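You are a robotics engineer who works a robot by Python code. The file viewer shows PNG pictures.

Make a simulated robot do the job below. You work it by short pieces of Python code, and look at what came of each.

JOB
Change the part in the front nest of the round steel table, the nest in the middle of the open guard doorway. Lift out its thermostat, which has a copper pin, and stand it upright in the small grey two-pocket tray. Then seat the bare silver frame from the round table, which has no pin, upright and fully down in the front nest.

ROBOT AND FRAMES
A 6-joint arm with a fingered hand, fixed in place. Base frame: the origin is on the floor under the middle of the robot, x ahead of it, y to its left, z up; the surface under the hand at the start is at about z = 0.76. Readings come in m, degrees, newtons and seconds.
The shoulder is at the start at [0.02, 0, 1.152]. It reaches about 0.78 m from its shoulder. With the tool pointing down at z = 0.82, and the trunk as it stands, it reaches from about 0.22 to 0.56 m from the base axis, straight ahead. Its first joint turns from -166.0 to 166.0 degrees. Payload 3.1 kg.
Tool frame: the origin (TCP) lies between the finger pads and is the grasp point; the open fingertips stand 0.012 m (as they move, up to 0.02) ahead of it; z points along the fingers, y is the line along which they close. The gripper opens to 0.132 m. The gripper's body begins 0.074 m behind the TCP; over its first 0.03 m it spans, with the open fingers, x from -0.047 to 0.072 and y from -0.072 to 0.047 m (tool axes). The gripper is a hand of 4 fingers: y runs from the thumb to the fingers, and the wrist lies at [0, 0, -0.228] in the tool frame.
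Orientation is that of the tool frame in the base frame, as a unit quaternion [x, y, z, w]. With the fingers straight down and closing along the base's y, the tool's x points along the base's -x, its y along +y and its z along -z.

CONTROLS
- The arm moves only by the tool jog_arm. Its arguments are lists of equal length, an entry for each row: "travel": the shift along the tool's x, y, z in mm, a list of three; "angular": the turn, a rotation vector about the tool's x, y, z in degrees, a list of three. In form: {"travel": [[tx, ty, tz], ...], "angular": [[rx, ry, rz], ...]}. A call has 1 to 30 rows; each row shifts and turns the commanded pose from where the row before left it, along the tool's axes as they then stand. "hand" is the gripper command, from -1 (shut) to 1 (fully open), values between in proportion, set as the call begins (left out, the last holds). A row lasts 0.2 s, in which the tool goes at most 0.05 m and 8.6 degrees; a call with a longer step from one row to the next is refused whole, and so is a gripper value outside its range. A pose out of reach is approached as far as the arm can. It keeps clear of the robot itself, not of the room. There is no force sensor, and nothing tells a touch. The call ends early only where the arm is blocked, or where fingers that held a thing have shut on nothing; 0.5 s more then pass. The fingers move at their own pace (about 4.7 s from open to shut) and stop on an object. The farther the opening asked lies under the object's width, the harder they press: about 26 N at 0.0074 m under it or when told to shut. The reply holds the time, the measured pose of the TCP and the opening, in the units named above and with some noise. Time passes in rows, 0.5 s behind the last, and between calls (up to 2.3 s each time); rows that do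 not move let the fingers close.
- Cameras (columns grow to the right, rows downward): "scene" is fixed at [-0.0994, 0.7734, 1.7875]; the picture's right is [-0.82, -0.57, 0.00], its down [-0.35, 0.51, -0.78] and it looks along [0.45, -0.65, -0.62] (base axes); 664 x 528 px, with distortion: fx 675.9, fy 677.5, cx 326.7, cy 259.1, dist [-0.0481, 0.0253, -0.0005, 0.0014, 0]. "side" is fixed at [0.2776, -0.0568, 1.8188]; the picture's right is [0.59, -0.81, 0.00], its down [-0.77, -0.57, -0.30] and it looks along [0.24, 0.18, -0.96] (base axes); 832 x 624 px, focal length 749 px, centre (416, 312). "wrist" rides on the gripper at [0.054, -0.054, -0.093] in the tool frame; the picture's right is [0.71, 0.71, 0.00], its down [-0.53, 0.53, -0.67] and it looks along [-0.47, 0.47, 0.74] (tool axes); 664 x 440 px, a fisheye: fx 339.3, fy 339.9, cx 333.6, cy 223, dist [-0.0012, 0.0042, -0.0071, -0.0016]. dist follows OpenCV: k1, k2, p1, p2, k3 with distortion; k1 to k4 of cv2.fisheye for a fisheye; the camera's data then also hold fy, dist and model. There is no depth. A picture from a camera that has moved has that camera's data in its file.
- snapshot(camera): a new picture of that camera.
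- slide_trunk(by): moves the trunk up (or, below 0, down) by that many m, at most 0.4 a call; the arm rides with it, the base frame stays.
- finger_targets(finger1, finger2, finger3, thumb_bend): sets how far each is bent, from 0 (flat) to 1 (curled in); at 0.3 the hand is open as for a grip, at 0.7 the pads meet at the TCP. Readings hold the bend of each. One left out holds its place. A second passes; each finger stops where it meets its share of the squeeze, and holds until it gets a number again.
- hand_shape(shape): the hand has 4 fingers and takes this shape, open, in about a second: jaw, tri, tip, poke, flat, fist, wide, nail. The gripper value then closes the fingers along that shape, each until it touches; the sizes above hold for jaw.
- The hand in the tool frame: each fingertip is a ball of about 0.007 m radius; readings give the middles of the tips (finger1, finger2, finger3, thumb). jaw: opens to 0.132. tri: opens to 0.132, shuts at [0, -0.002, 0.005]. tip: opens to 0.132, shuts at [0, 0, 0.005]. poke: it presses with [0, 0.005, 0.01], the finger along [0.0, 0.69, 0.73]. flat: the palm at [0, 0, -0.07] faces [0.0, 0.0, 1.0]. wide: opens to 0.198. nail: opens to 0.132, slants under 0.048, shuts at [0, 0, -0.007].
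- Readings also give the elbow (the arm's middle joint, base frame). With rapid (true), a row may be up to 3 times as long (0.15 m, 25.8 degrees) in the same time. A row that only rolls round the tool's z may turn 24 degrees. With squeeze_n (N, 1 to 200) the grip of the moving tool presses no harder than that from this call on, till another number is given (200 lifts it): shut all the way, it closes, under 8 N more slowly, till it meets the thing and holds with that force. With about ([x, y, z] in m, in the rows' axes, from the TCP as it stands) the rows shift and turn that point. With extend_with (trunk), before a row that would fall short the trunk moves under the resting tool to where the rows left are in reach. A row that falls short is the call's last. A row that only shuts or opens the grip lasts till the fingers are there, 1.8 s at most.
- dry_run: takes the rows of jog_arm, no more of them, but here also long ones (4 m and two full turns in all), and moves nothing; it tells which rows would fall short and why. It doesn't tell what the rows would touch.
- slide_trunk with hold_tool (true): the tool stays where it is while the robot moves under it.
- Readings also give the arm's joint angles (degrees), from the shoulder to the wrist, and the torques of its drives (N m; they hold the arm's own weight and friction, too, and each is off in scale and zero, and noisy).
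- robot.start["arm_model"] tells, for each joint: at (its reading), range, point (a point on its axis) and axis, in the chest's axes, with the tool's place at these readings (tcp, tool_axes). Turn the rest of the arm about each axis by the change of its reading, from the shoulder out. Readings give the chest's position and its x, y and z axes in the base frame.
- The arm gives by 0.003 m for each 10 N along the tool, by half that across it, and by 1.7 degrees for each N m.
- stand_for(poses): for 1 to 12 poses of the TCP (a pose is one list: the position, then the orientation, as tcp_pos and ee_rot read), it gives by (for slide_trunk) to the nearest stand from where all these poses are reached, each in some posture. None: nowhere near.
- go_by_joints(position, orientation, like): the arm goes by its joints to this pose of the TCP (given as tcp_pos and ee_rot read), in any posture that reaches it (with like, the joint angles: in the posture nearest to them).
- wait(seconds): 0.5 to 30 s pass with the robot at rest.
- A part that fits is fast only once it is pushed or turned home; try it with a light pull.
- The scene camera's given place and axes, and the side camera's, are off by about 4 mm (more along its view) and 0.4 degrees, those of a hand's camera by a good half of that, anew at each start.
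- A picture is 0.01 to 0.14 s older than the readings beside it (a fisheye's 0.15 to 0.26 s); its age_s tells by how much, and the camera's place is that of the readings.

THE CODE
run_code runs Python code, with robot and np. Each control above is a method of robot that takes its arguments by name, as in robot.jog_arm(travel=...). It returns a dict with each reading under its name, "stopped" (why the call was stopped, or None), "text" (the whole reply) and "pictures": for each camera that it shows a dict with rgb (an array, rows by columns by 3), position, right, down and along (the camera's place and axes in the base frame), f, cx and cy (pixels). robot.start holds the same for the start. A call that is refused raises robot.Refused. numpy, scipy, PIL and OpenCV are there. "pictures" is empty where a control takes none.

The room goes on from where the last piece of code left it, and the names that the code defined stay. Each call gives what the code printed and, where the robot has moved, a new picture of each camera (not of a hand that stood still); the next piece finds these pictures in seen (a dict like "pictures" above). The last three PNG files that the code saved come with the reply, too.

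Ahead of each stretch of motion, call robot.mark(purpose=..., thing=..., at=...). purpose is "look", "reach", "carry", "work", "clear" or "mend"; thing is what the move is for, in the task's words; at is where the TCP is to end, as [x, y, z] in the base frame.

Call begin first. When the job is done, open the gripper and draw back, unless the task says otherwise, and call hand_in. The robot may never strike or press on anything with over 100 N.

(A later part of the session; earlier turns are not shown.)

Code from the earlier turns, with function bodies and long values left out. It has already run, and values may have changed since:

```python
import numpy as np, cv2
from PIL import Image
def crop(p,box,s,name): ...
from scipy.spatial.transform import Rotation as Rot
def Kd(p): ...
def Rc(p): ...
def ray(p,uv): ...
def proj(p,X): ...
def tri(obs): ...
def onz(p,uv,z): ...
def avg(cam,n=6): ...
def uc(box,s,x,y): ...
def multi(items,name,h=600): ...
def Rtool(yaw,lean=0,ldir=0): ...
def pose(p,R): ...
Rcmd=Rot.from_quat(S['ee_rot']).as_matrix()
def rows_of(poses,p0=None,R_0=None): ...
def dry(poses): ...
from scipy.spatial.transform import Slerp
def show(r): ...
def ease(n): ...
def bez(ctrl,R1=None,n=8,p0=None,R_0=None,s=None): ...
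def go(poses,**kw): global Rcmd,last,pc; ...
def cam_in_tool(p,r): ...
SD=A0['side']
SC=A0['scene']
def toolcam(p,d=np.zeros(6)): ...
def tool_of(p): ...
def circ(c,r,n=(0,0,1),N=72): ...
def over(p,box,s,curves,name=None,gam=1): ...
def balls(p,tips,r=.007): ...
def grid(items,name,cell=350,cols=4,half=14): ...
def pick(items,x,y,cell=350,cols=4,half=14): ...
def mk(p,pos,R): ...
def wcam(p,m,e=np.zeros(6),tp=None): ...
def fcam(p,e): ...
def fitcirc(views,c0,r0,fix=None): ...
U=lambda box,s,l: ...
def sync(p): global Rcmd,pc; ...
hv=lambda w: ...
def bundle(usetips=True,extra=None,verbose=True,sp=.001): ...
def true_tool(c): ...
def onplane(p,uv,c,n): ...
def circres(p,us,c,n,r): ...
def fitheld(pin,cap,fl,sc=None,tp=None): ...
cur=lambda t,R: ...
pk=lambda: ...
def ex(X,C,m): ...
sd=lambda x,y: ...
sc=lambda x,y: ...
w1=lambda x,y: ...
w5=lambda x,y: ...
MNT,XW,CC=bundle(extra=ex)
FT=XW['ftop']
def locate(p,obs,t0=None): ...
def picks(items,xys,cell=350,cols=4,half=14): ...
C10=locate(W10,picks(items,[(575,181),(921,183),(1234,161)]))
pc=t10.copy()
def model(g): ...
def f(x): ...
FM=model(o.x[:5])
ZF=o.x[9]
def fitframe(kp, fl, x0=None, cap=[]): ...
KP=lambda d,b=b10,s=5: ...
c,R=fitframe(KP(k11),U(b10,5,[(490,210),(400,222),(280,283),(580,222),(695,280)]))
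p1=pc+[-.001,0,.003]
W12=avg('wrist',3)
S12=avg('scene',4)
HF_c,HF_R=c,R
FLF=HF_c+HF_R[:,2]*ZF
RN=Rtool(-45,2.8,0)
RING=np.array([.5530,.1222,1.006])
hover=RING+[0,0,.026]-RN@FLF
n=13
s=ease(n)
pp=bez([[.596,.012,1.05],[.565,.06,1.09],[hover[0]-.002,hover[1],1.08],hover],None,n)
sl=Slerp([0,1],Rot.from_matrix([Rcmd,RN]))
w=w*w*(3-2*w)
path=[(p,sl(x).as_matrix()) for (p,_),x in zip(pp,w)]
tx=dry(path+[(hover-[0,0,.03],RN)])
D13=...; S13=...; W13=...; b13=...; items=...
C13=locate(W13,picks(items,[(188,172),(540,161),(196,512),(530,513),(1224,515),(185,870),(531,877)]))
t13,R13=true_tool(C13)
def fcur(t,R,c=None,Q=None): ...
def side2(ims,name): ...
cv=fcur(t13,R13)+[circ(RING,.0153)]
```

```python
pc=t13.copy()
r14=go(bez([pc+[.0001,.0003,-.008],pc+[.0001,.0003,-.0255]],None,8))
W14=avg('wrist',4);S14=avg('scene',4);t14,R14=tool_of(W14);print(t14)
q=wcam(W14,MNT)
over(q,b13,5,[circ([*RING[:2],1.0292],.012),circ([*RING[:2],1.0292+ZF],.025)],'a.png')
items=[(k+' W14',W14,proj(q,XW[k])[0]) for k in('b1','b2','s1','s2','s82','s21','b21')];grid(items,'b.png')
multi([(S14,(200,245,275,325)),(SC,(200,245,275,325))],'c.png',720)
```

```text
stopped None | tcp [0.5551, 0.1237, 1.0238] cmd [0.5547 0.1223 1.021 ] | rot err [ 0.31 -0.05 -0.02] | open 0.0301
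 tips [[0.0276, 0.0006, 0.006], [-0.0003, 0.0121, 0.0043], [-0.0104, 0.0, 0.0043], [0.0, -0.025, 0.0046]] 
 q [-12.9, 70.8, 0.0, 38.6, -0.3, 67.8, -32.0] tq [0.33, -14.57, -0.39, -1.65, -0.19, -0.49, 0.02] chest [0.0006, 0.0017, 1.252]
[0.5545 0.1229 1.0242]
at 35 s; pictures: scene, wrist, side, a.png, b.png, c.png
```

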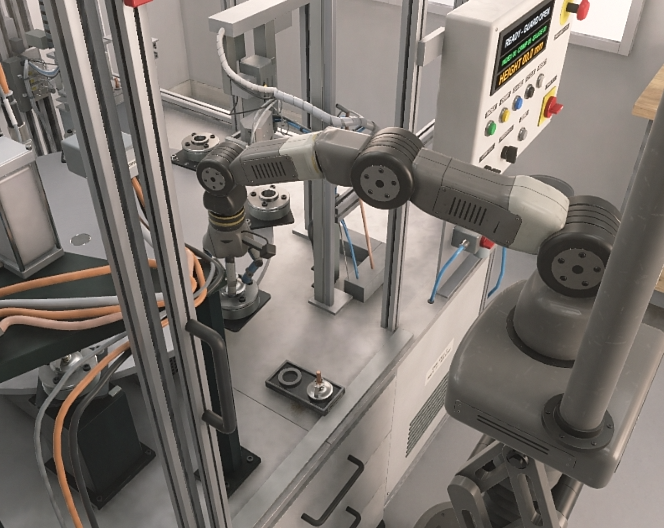

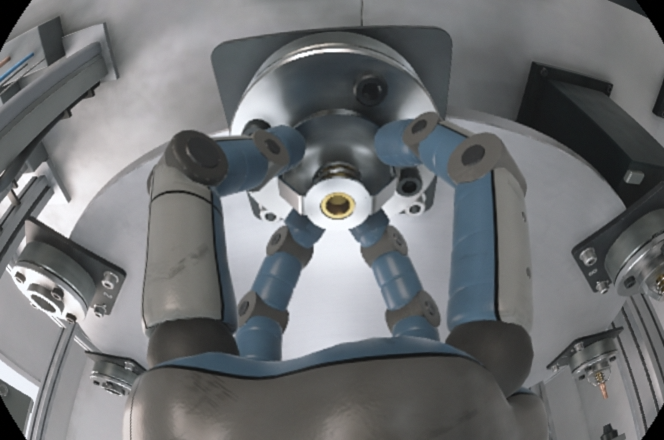

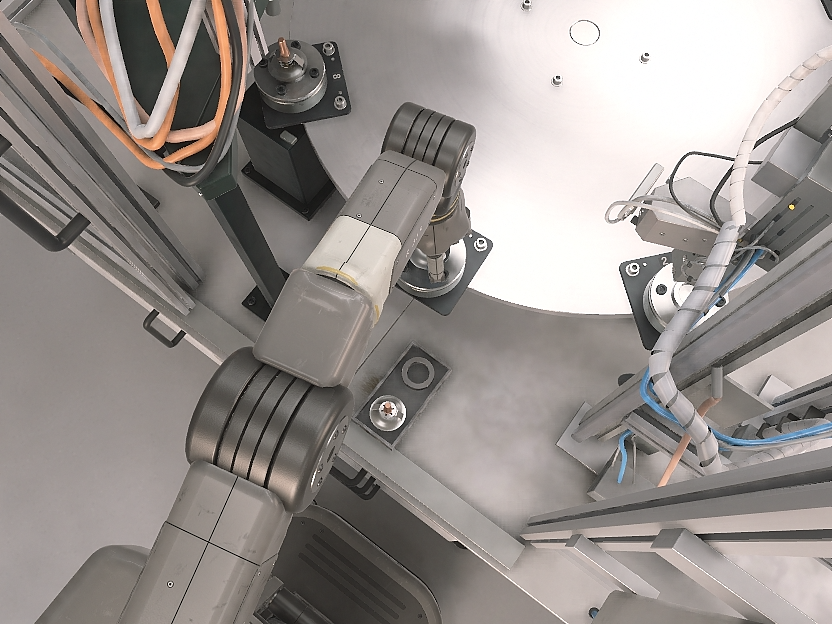

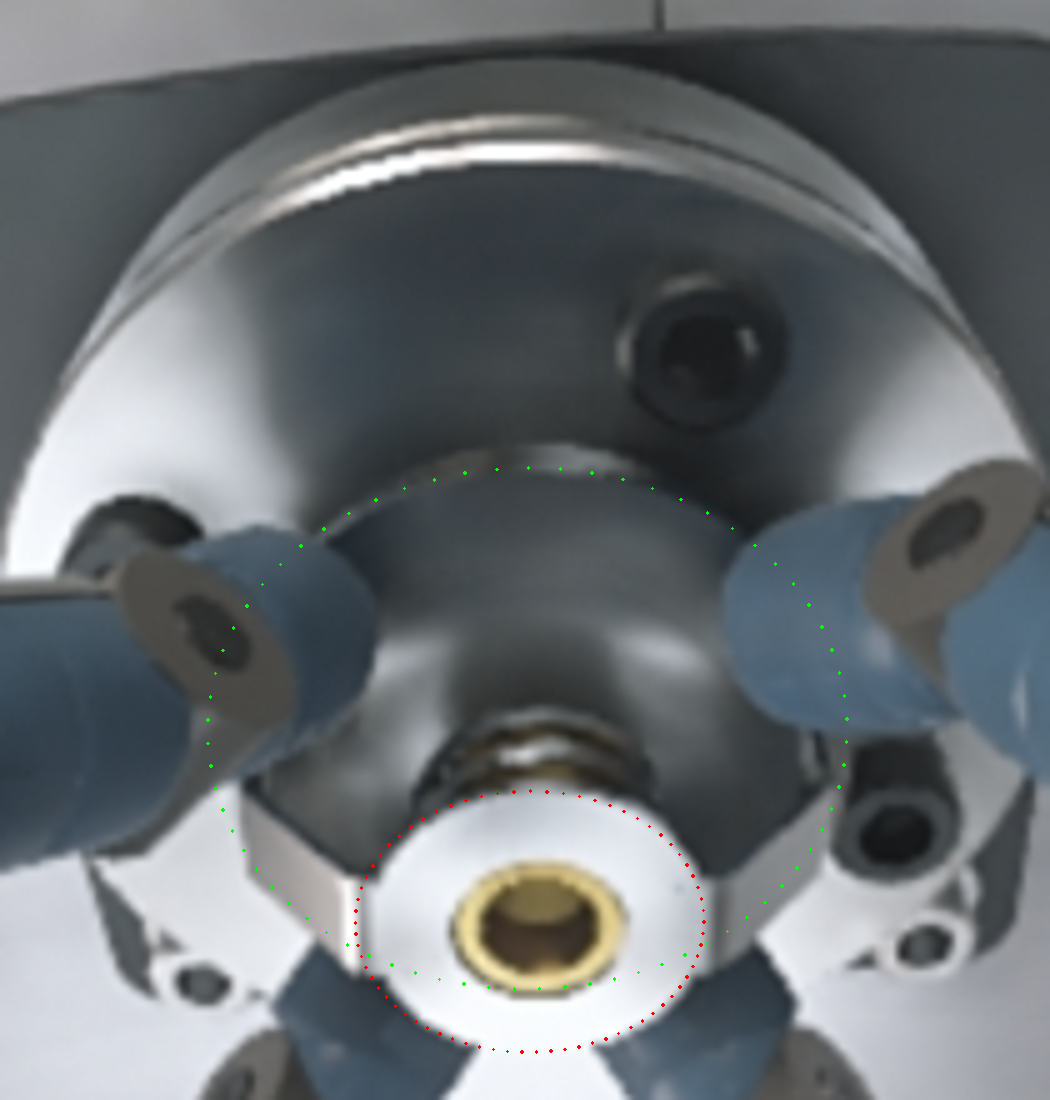

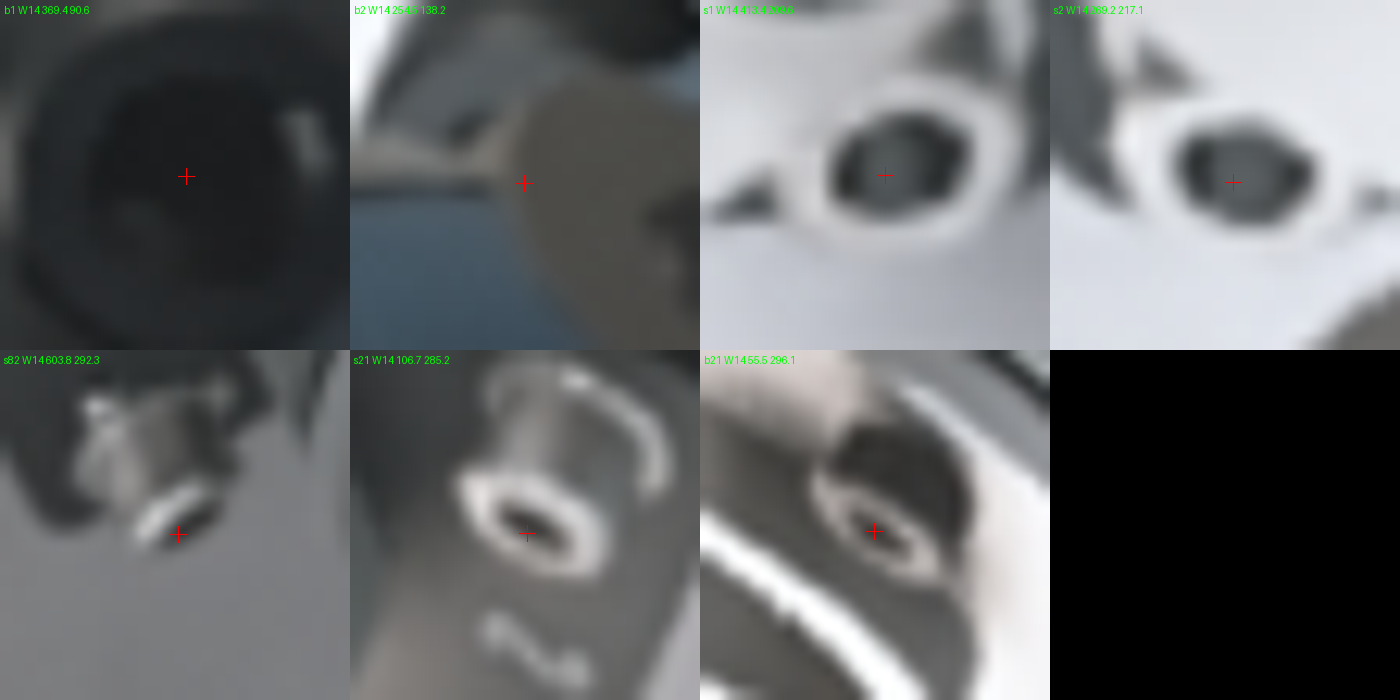

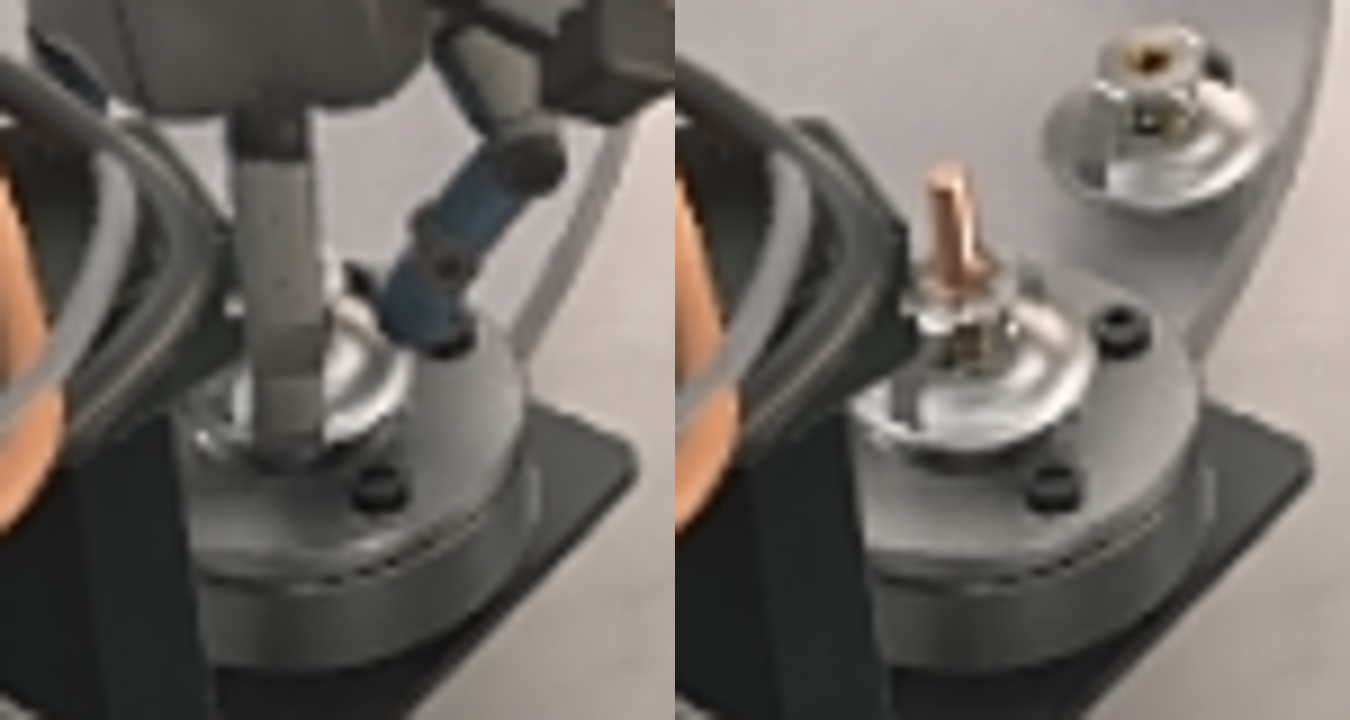

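```python
C14=locate(W14,picks(items,[(195,180),(900,164),(1245,173),(186,525),(532,525),(877,533)]));t14,R14=true_tool(C14)
print('cap top',t14+R14@HF_c,'thermostat cap was',XW['cap'])
robot.mark(purpose='clear',thing='bare silver frame in the front nest',at=[.44,.12,1.17])
r=go([(pc+[0,0,.0027],Rcmd)])
r15=go([(pc,Rcmd)],hand=hv(.06))
W15=avg('wrist',4);S15=avg('scene',4);t15,R15=tool_of(W15);print(t15)
over(wcam(W15,MNT),b13,5,[circ([*RING[:2],1.0292],.012),circ([*RING[:2],1.0292+ZF],.025)],'a.png')
multi([(S15,(200,245,275,325)),(SC,(200,245,275,325))],'c.png',720)
```

```text
locate res [ 0.8 -1.5 -1.1  1.  -0.5  0.8 -0.7  0.2  0.5  0.9  1.  -0.7  0.  -0.2
  0.1  0.1 -1.  -0.4]
cap top [0.5526 0.1224 1.0299] thermostat cap was [0.5529 0.1221 1.0292]
stopped None | tcp [0.5549, 0.1236, 1.0238] cmd [0.5547 0.1223 1.0237] | rot err [ 0.25  0.09 -0.17] | open 0.03
 tips [[0.0276, 0.0006, 0.006], [-0.0003, 0.0121, 0.0043], [-0.0104, 0.0, 0.0043], [0.0, -0.025, 0.0046]] 
 q [-12.9, 70.5, 0.0, 39.2, -0.3, 67.5, -31.9] tq [-0.23, -17.0, -0.52, -1.88, -0.18, -0.02, 0.06] chest [0.0026, 0.0019, 1.2527]
stopped None | tcp [0.5554, 0.1229, 1.0236] cmd [0.5547 0.1223 1.0237] | rot err [ 0.05 -0.07 -0.18] | open 0.0611
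 tips [[0.0363, -0.0003, 0.0049], [0.0, 0.0366, 0.0053], [-0.0372, 0.0002, 0.0041], [0.0008, -0.0367, 0.0052]] 
 q [-13.0, 70.5, 0.0, 39.5, -0.4, 67.1, -31.8] tq [-0.15, -19.15, -0.59, -3.23, -0.07, -0.07, 0.02] chest [0.0029, 0.002, 1.2527]
[0.5552 0.123  1.0235]
at 37 s; pictures: scene, wrist, side, a.png, c.png
```

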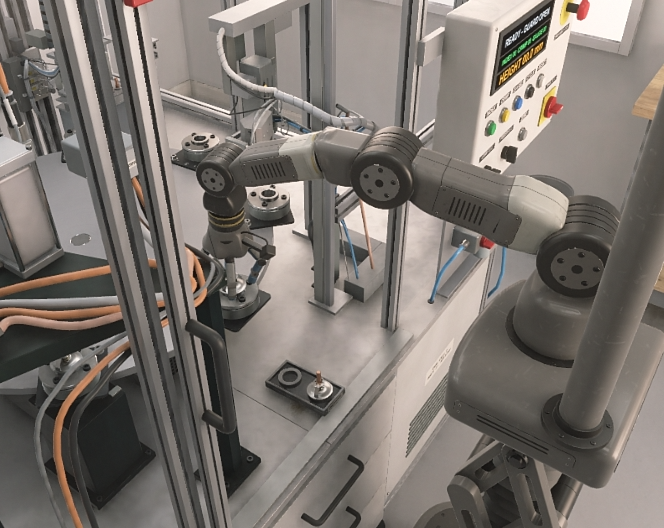

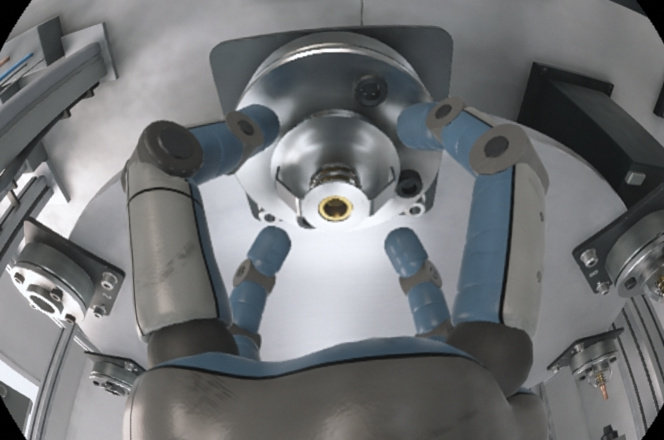

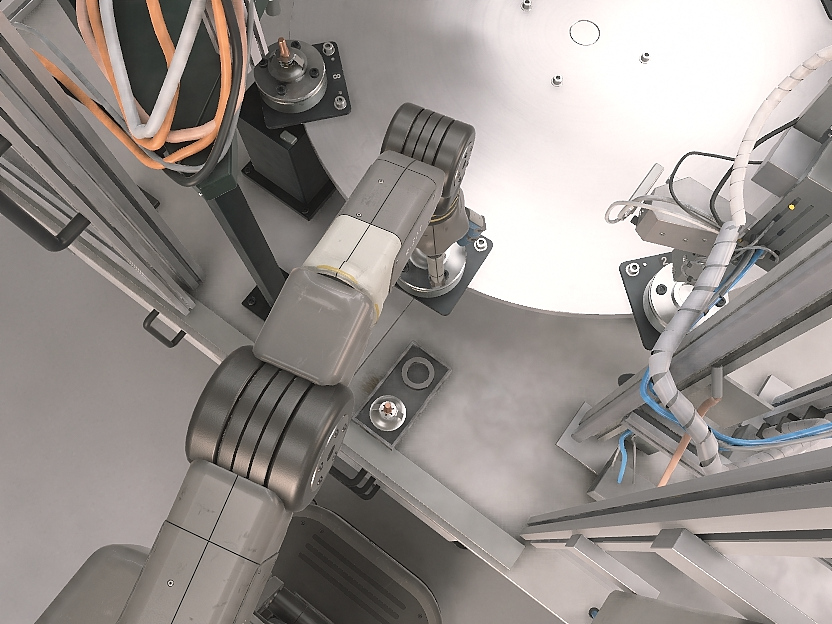

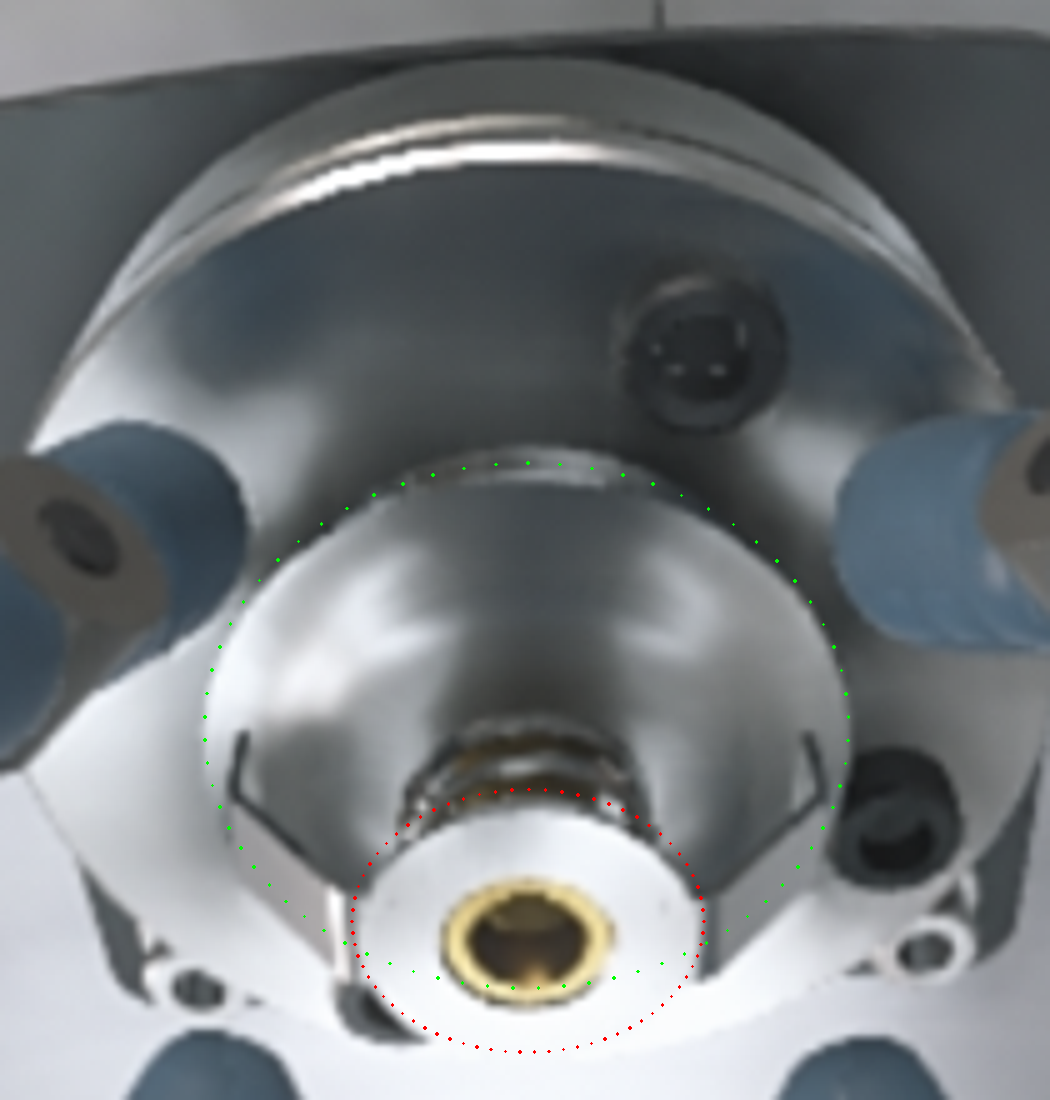

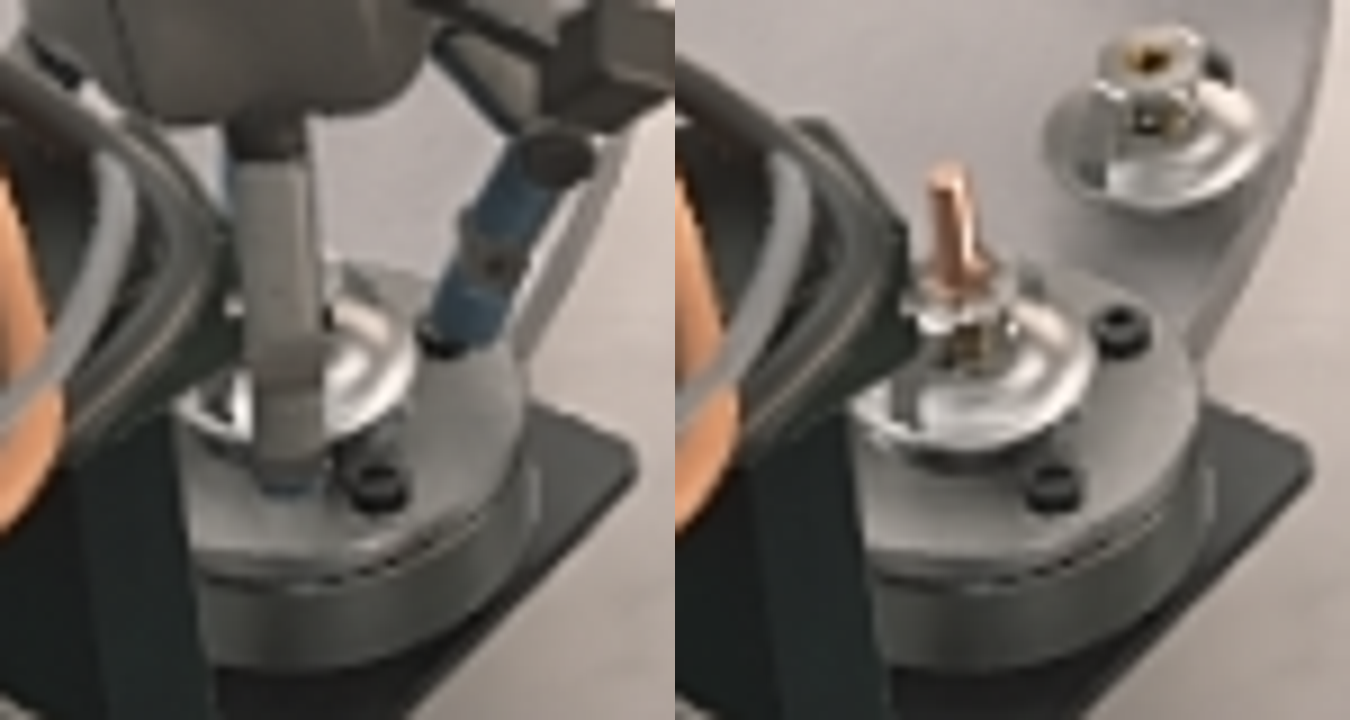

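```python
path=bez([[pc[0]-.001,pc[1],1.09],[.52,.123,1.14],[.40,.125,1.20]],Rtool(-45),11)
tx=dry(path);print(tx)
if tx.startswith('every'):
    r16=go(path,hand=1)
    S16=avg('scene',4);D16=avg('side',4)
    multi([(D16,(385,210,475,300)),(SD,(385,210,475,300))],'a.png',720)
    multi([(S16,(200,245,275,325)),(SC,(200,245,275,325))],'b.png',720)
    multi([(S16,(260,340,355,425)),(D16,(345,335,460,455))],'c.png',700)
```

```text
every row is in reach
fingertips at the last pose, as now bent (base frame): [[0.375, 0.151, 1.195], [0.427, 0.151, 1.195], [0.427, 0.099, 1.195], [0.375, 0.099, 1.195]]
stopped None | tcp [0.4007, 0.1247, 1.2009] cmd [0.4   0.125 1.2  ] | rot err [ 0.3   0.12 -0.03] | open 0.1305
 tips [[0.073, -0.0001, 0.0053], [0.0001, 0.0731, 0.0055], [-0.0727, -0.0009, 0.0051], [-0.0005, -0.0734, 0.0052]] 
 q [-17.9, 22.0, 0.0, 88.9, 0.3, 69.0, -27.2] tq [0.04, -13.05, -0.55, -3.2, -0.02, -0.04, -0.02] chest [0.0023, 0.0019, 1.2527]
at 40 s; pictures: scene, wrist, side, a.png, b.png, c.png
```

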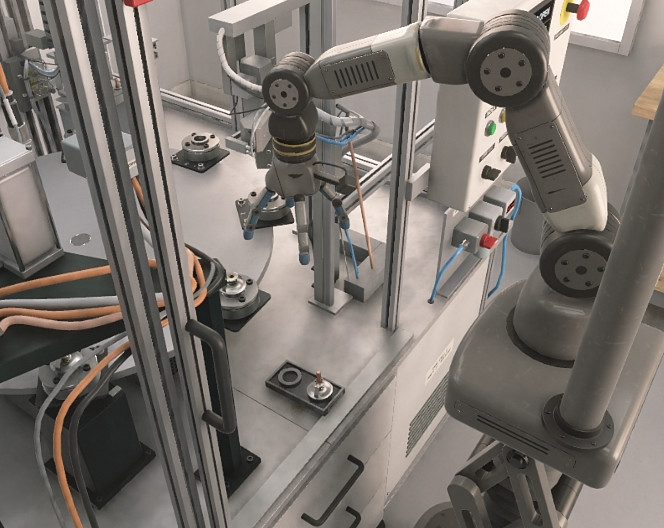

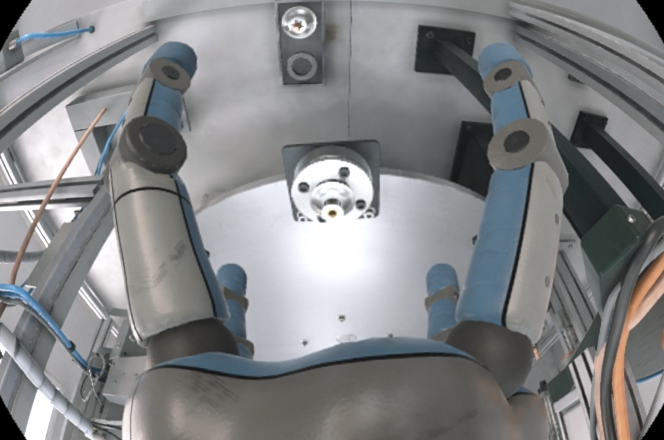

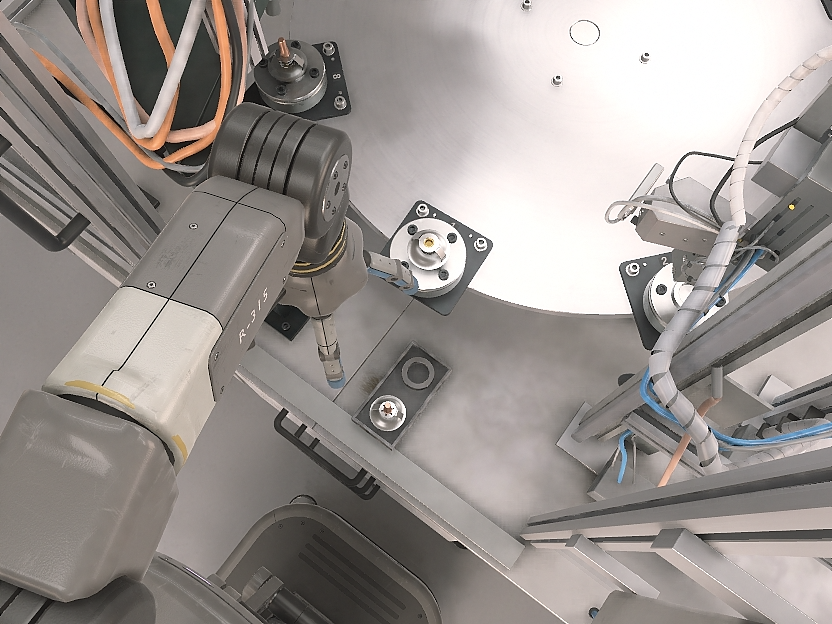

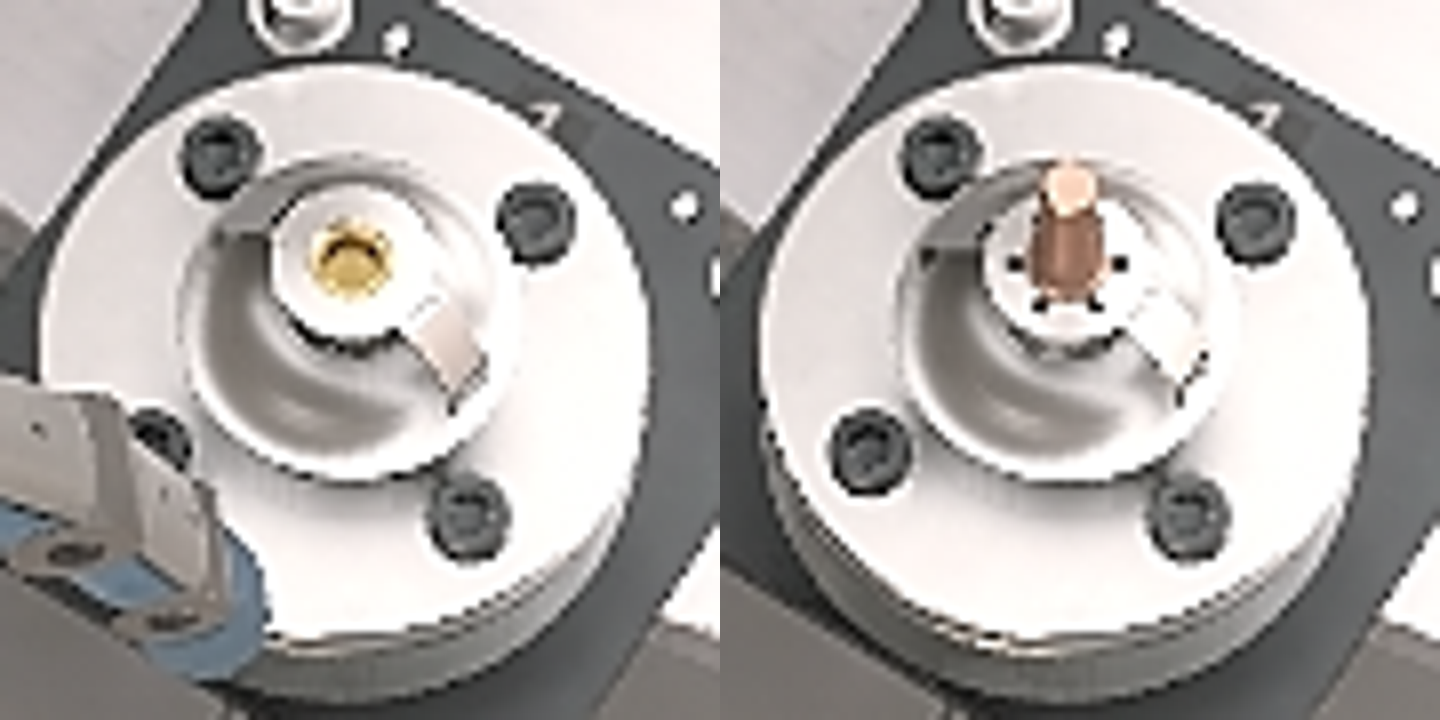

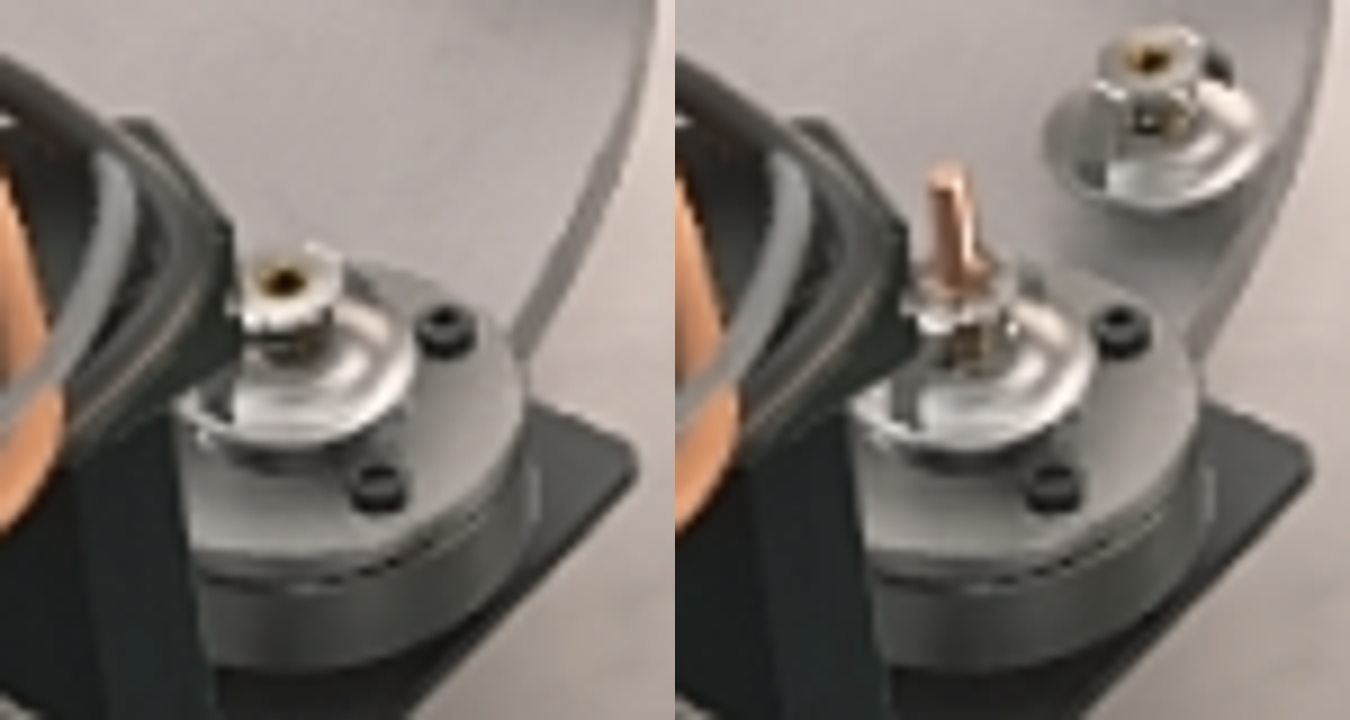

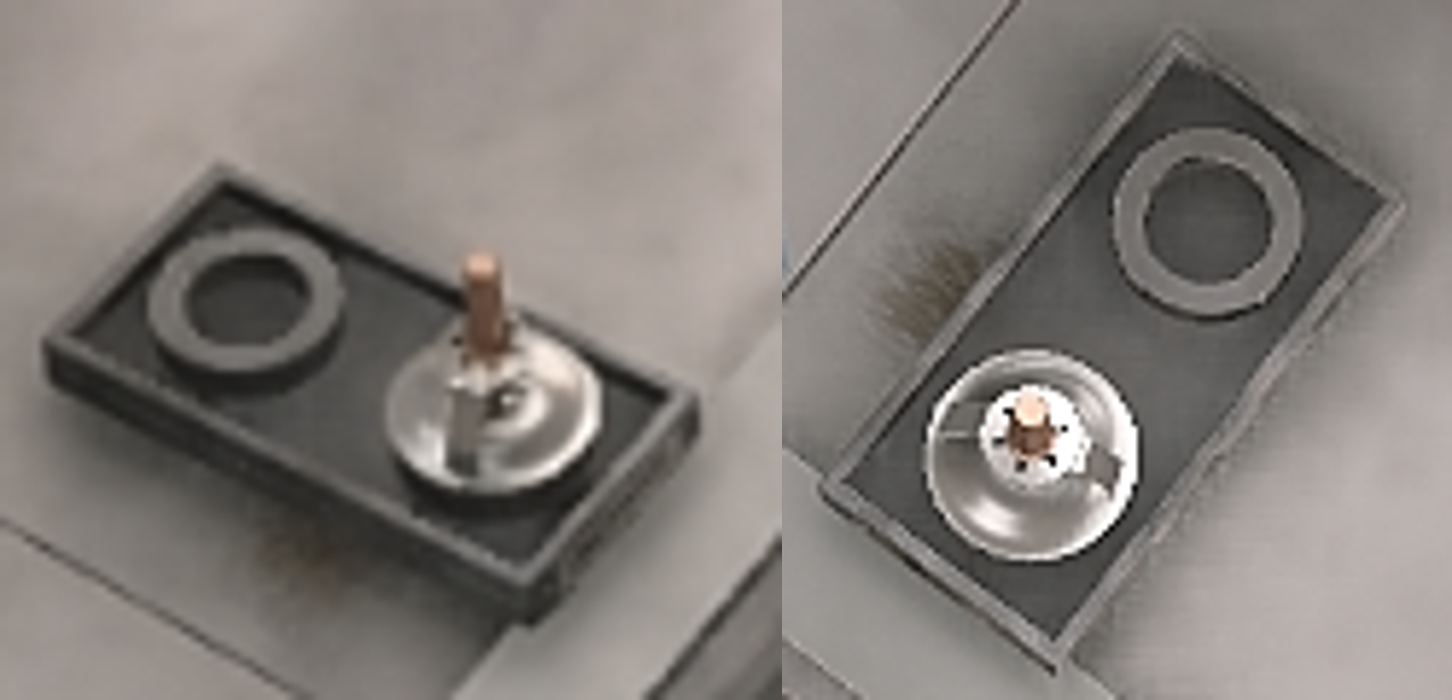

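```python
X,e=tri([(CC['SD'],uc((385,210),8,351,260)),(CC['SC'],uc((200,245),9,283,282))]);print('frame top',X,e,'vs former cap (mm)',(X-XW['cap'])*1000)
X,e=tri([(CC['SD'],uc((345,335),700/120,1031-782,409)),(CC['SC'],uc((260,340),700/85,481,264))]);d=X-XW['near']
print('pin top over pocket rim (mm)',d*1000,e,'tilt',np.degrees(np.arctan2(np.hypot(*d[:2]),d[2])),'| in the nest it was',(XW['pin'][2]-RING[2])*1000)
```

```text
frame top [0.5538 0.122  1.029 ] [0.1, 0.1] vs former cap (mm) [ 0.8768 -0.1425 -0.1813]
pin top over pocket rim (mm) [ 2.6119 -0.8342 51.0881] [0.1, 0.1] tilt 3.07203913039673 | in the nest it was 50.412994875211005
at 40 s; pictures: none, as the robot has not moved
```

Request:
hand_in()

```text
Handed in.
```

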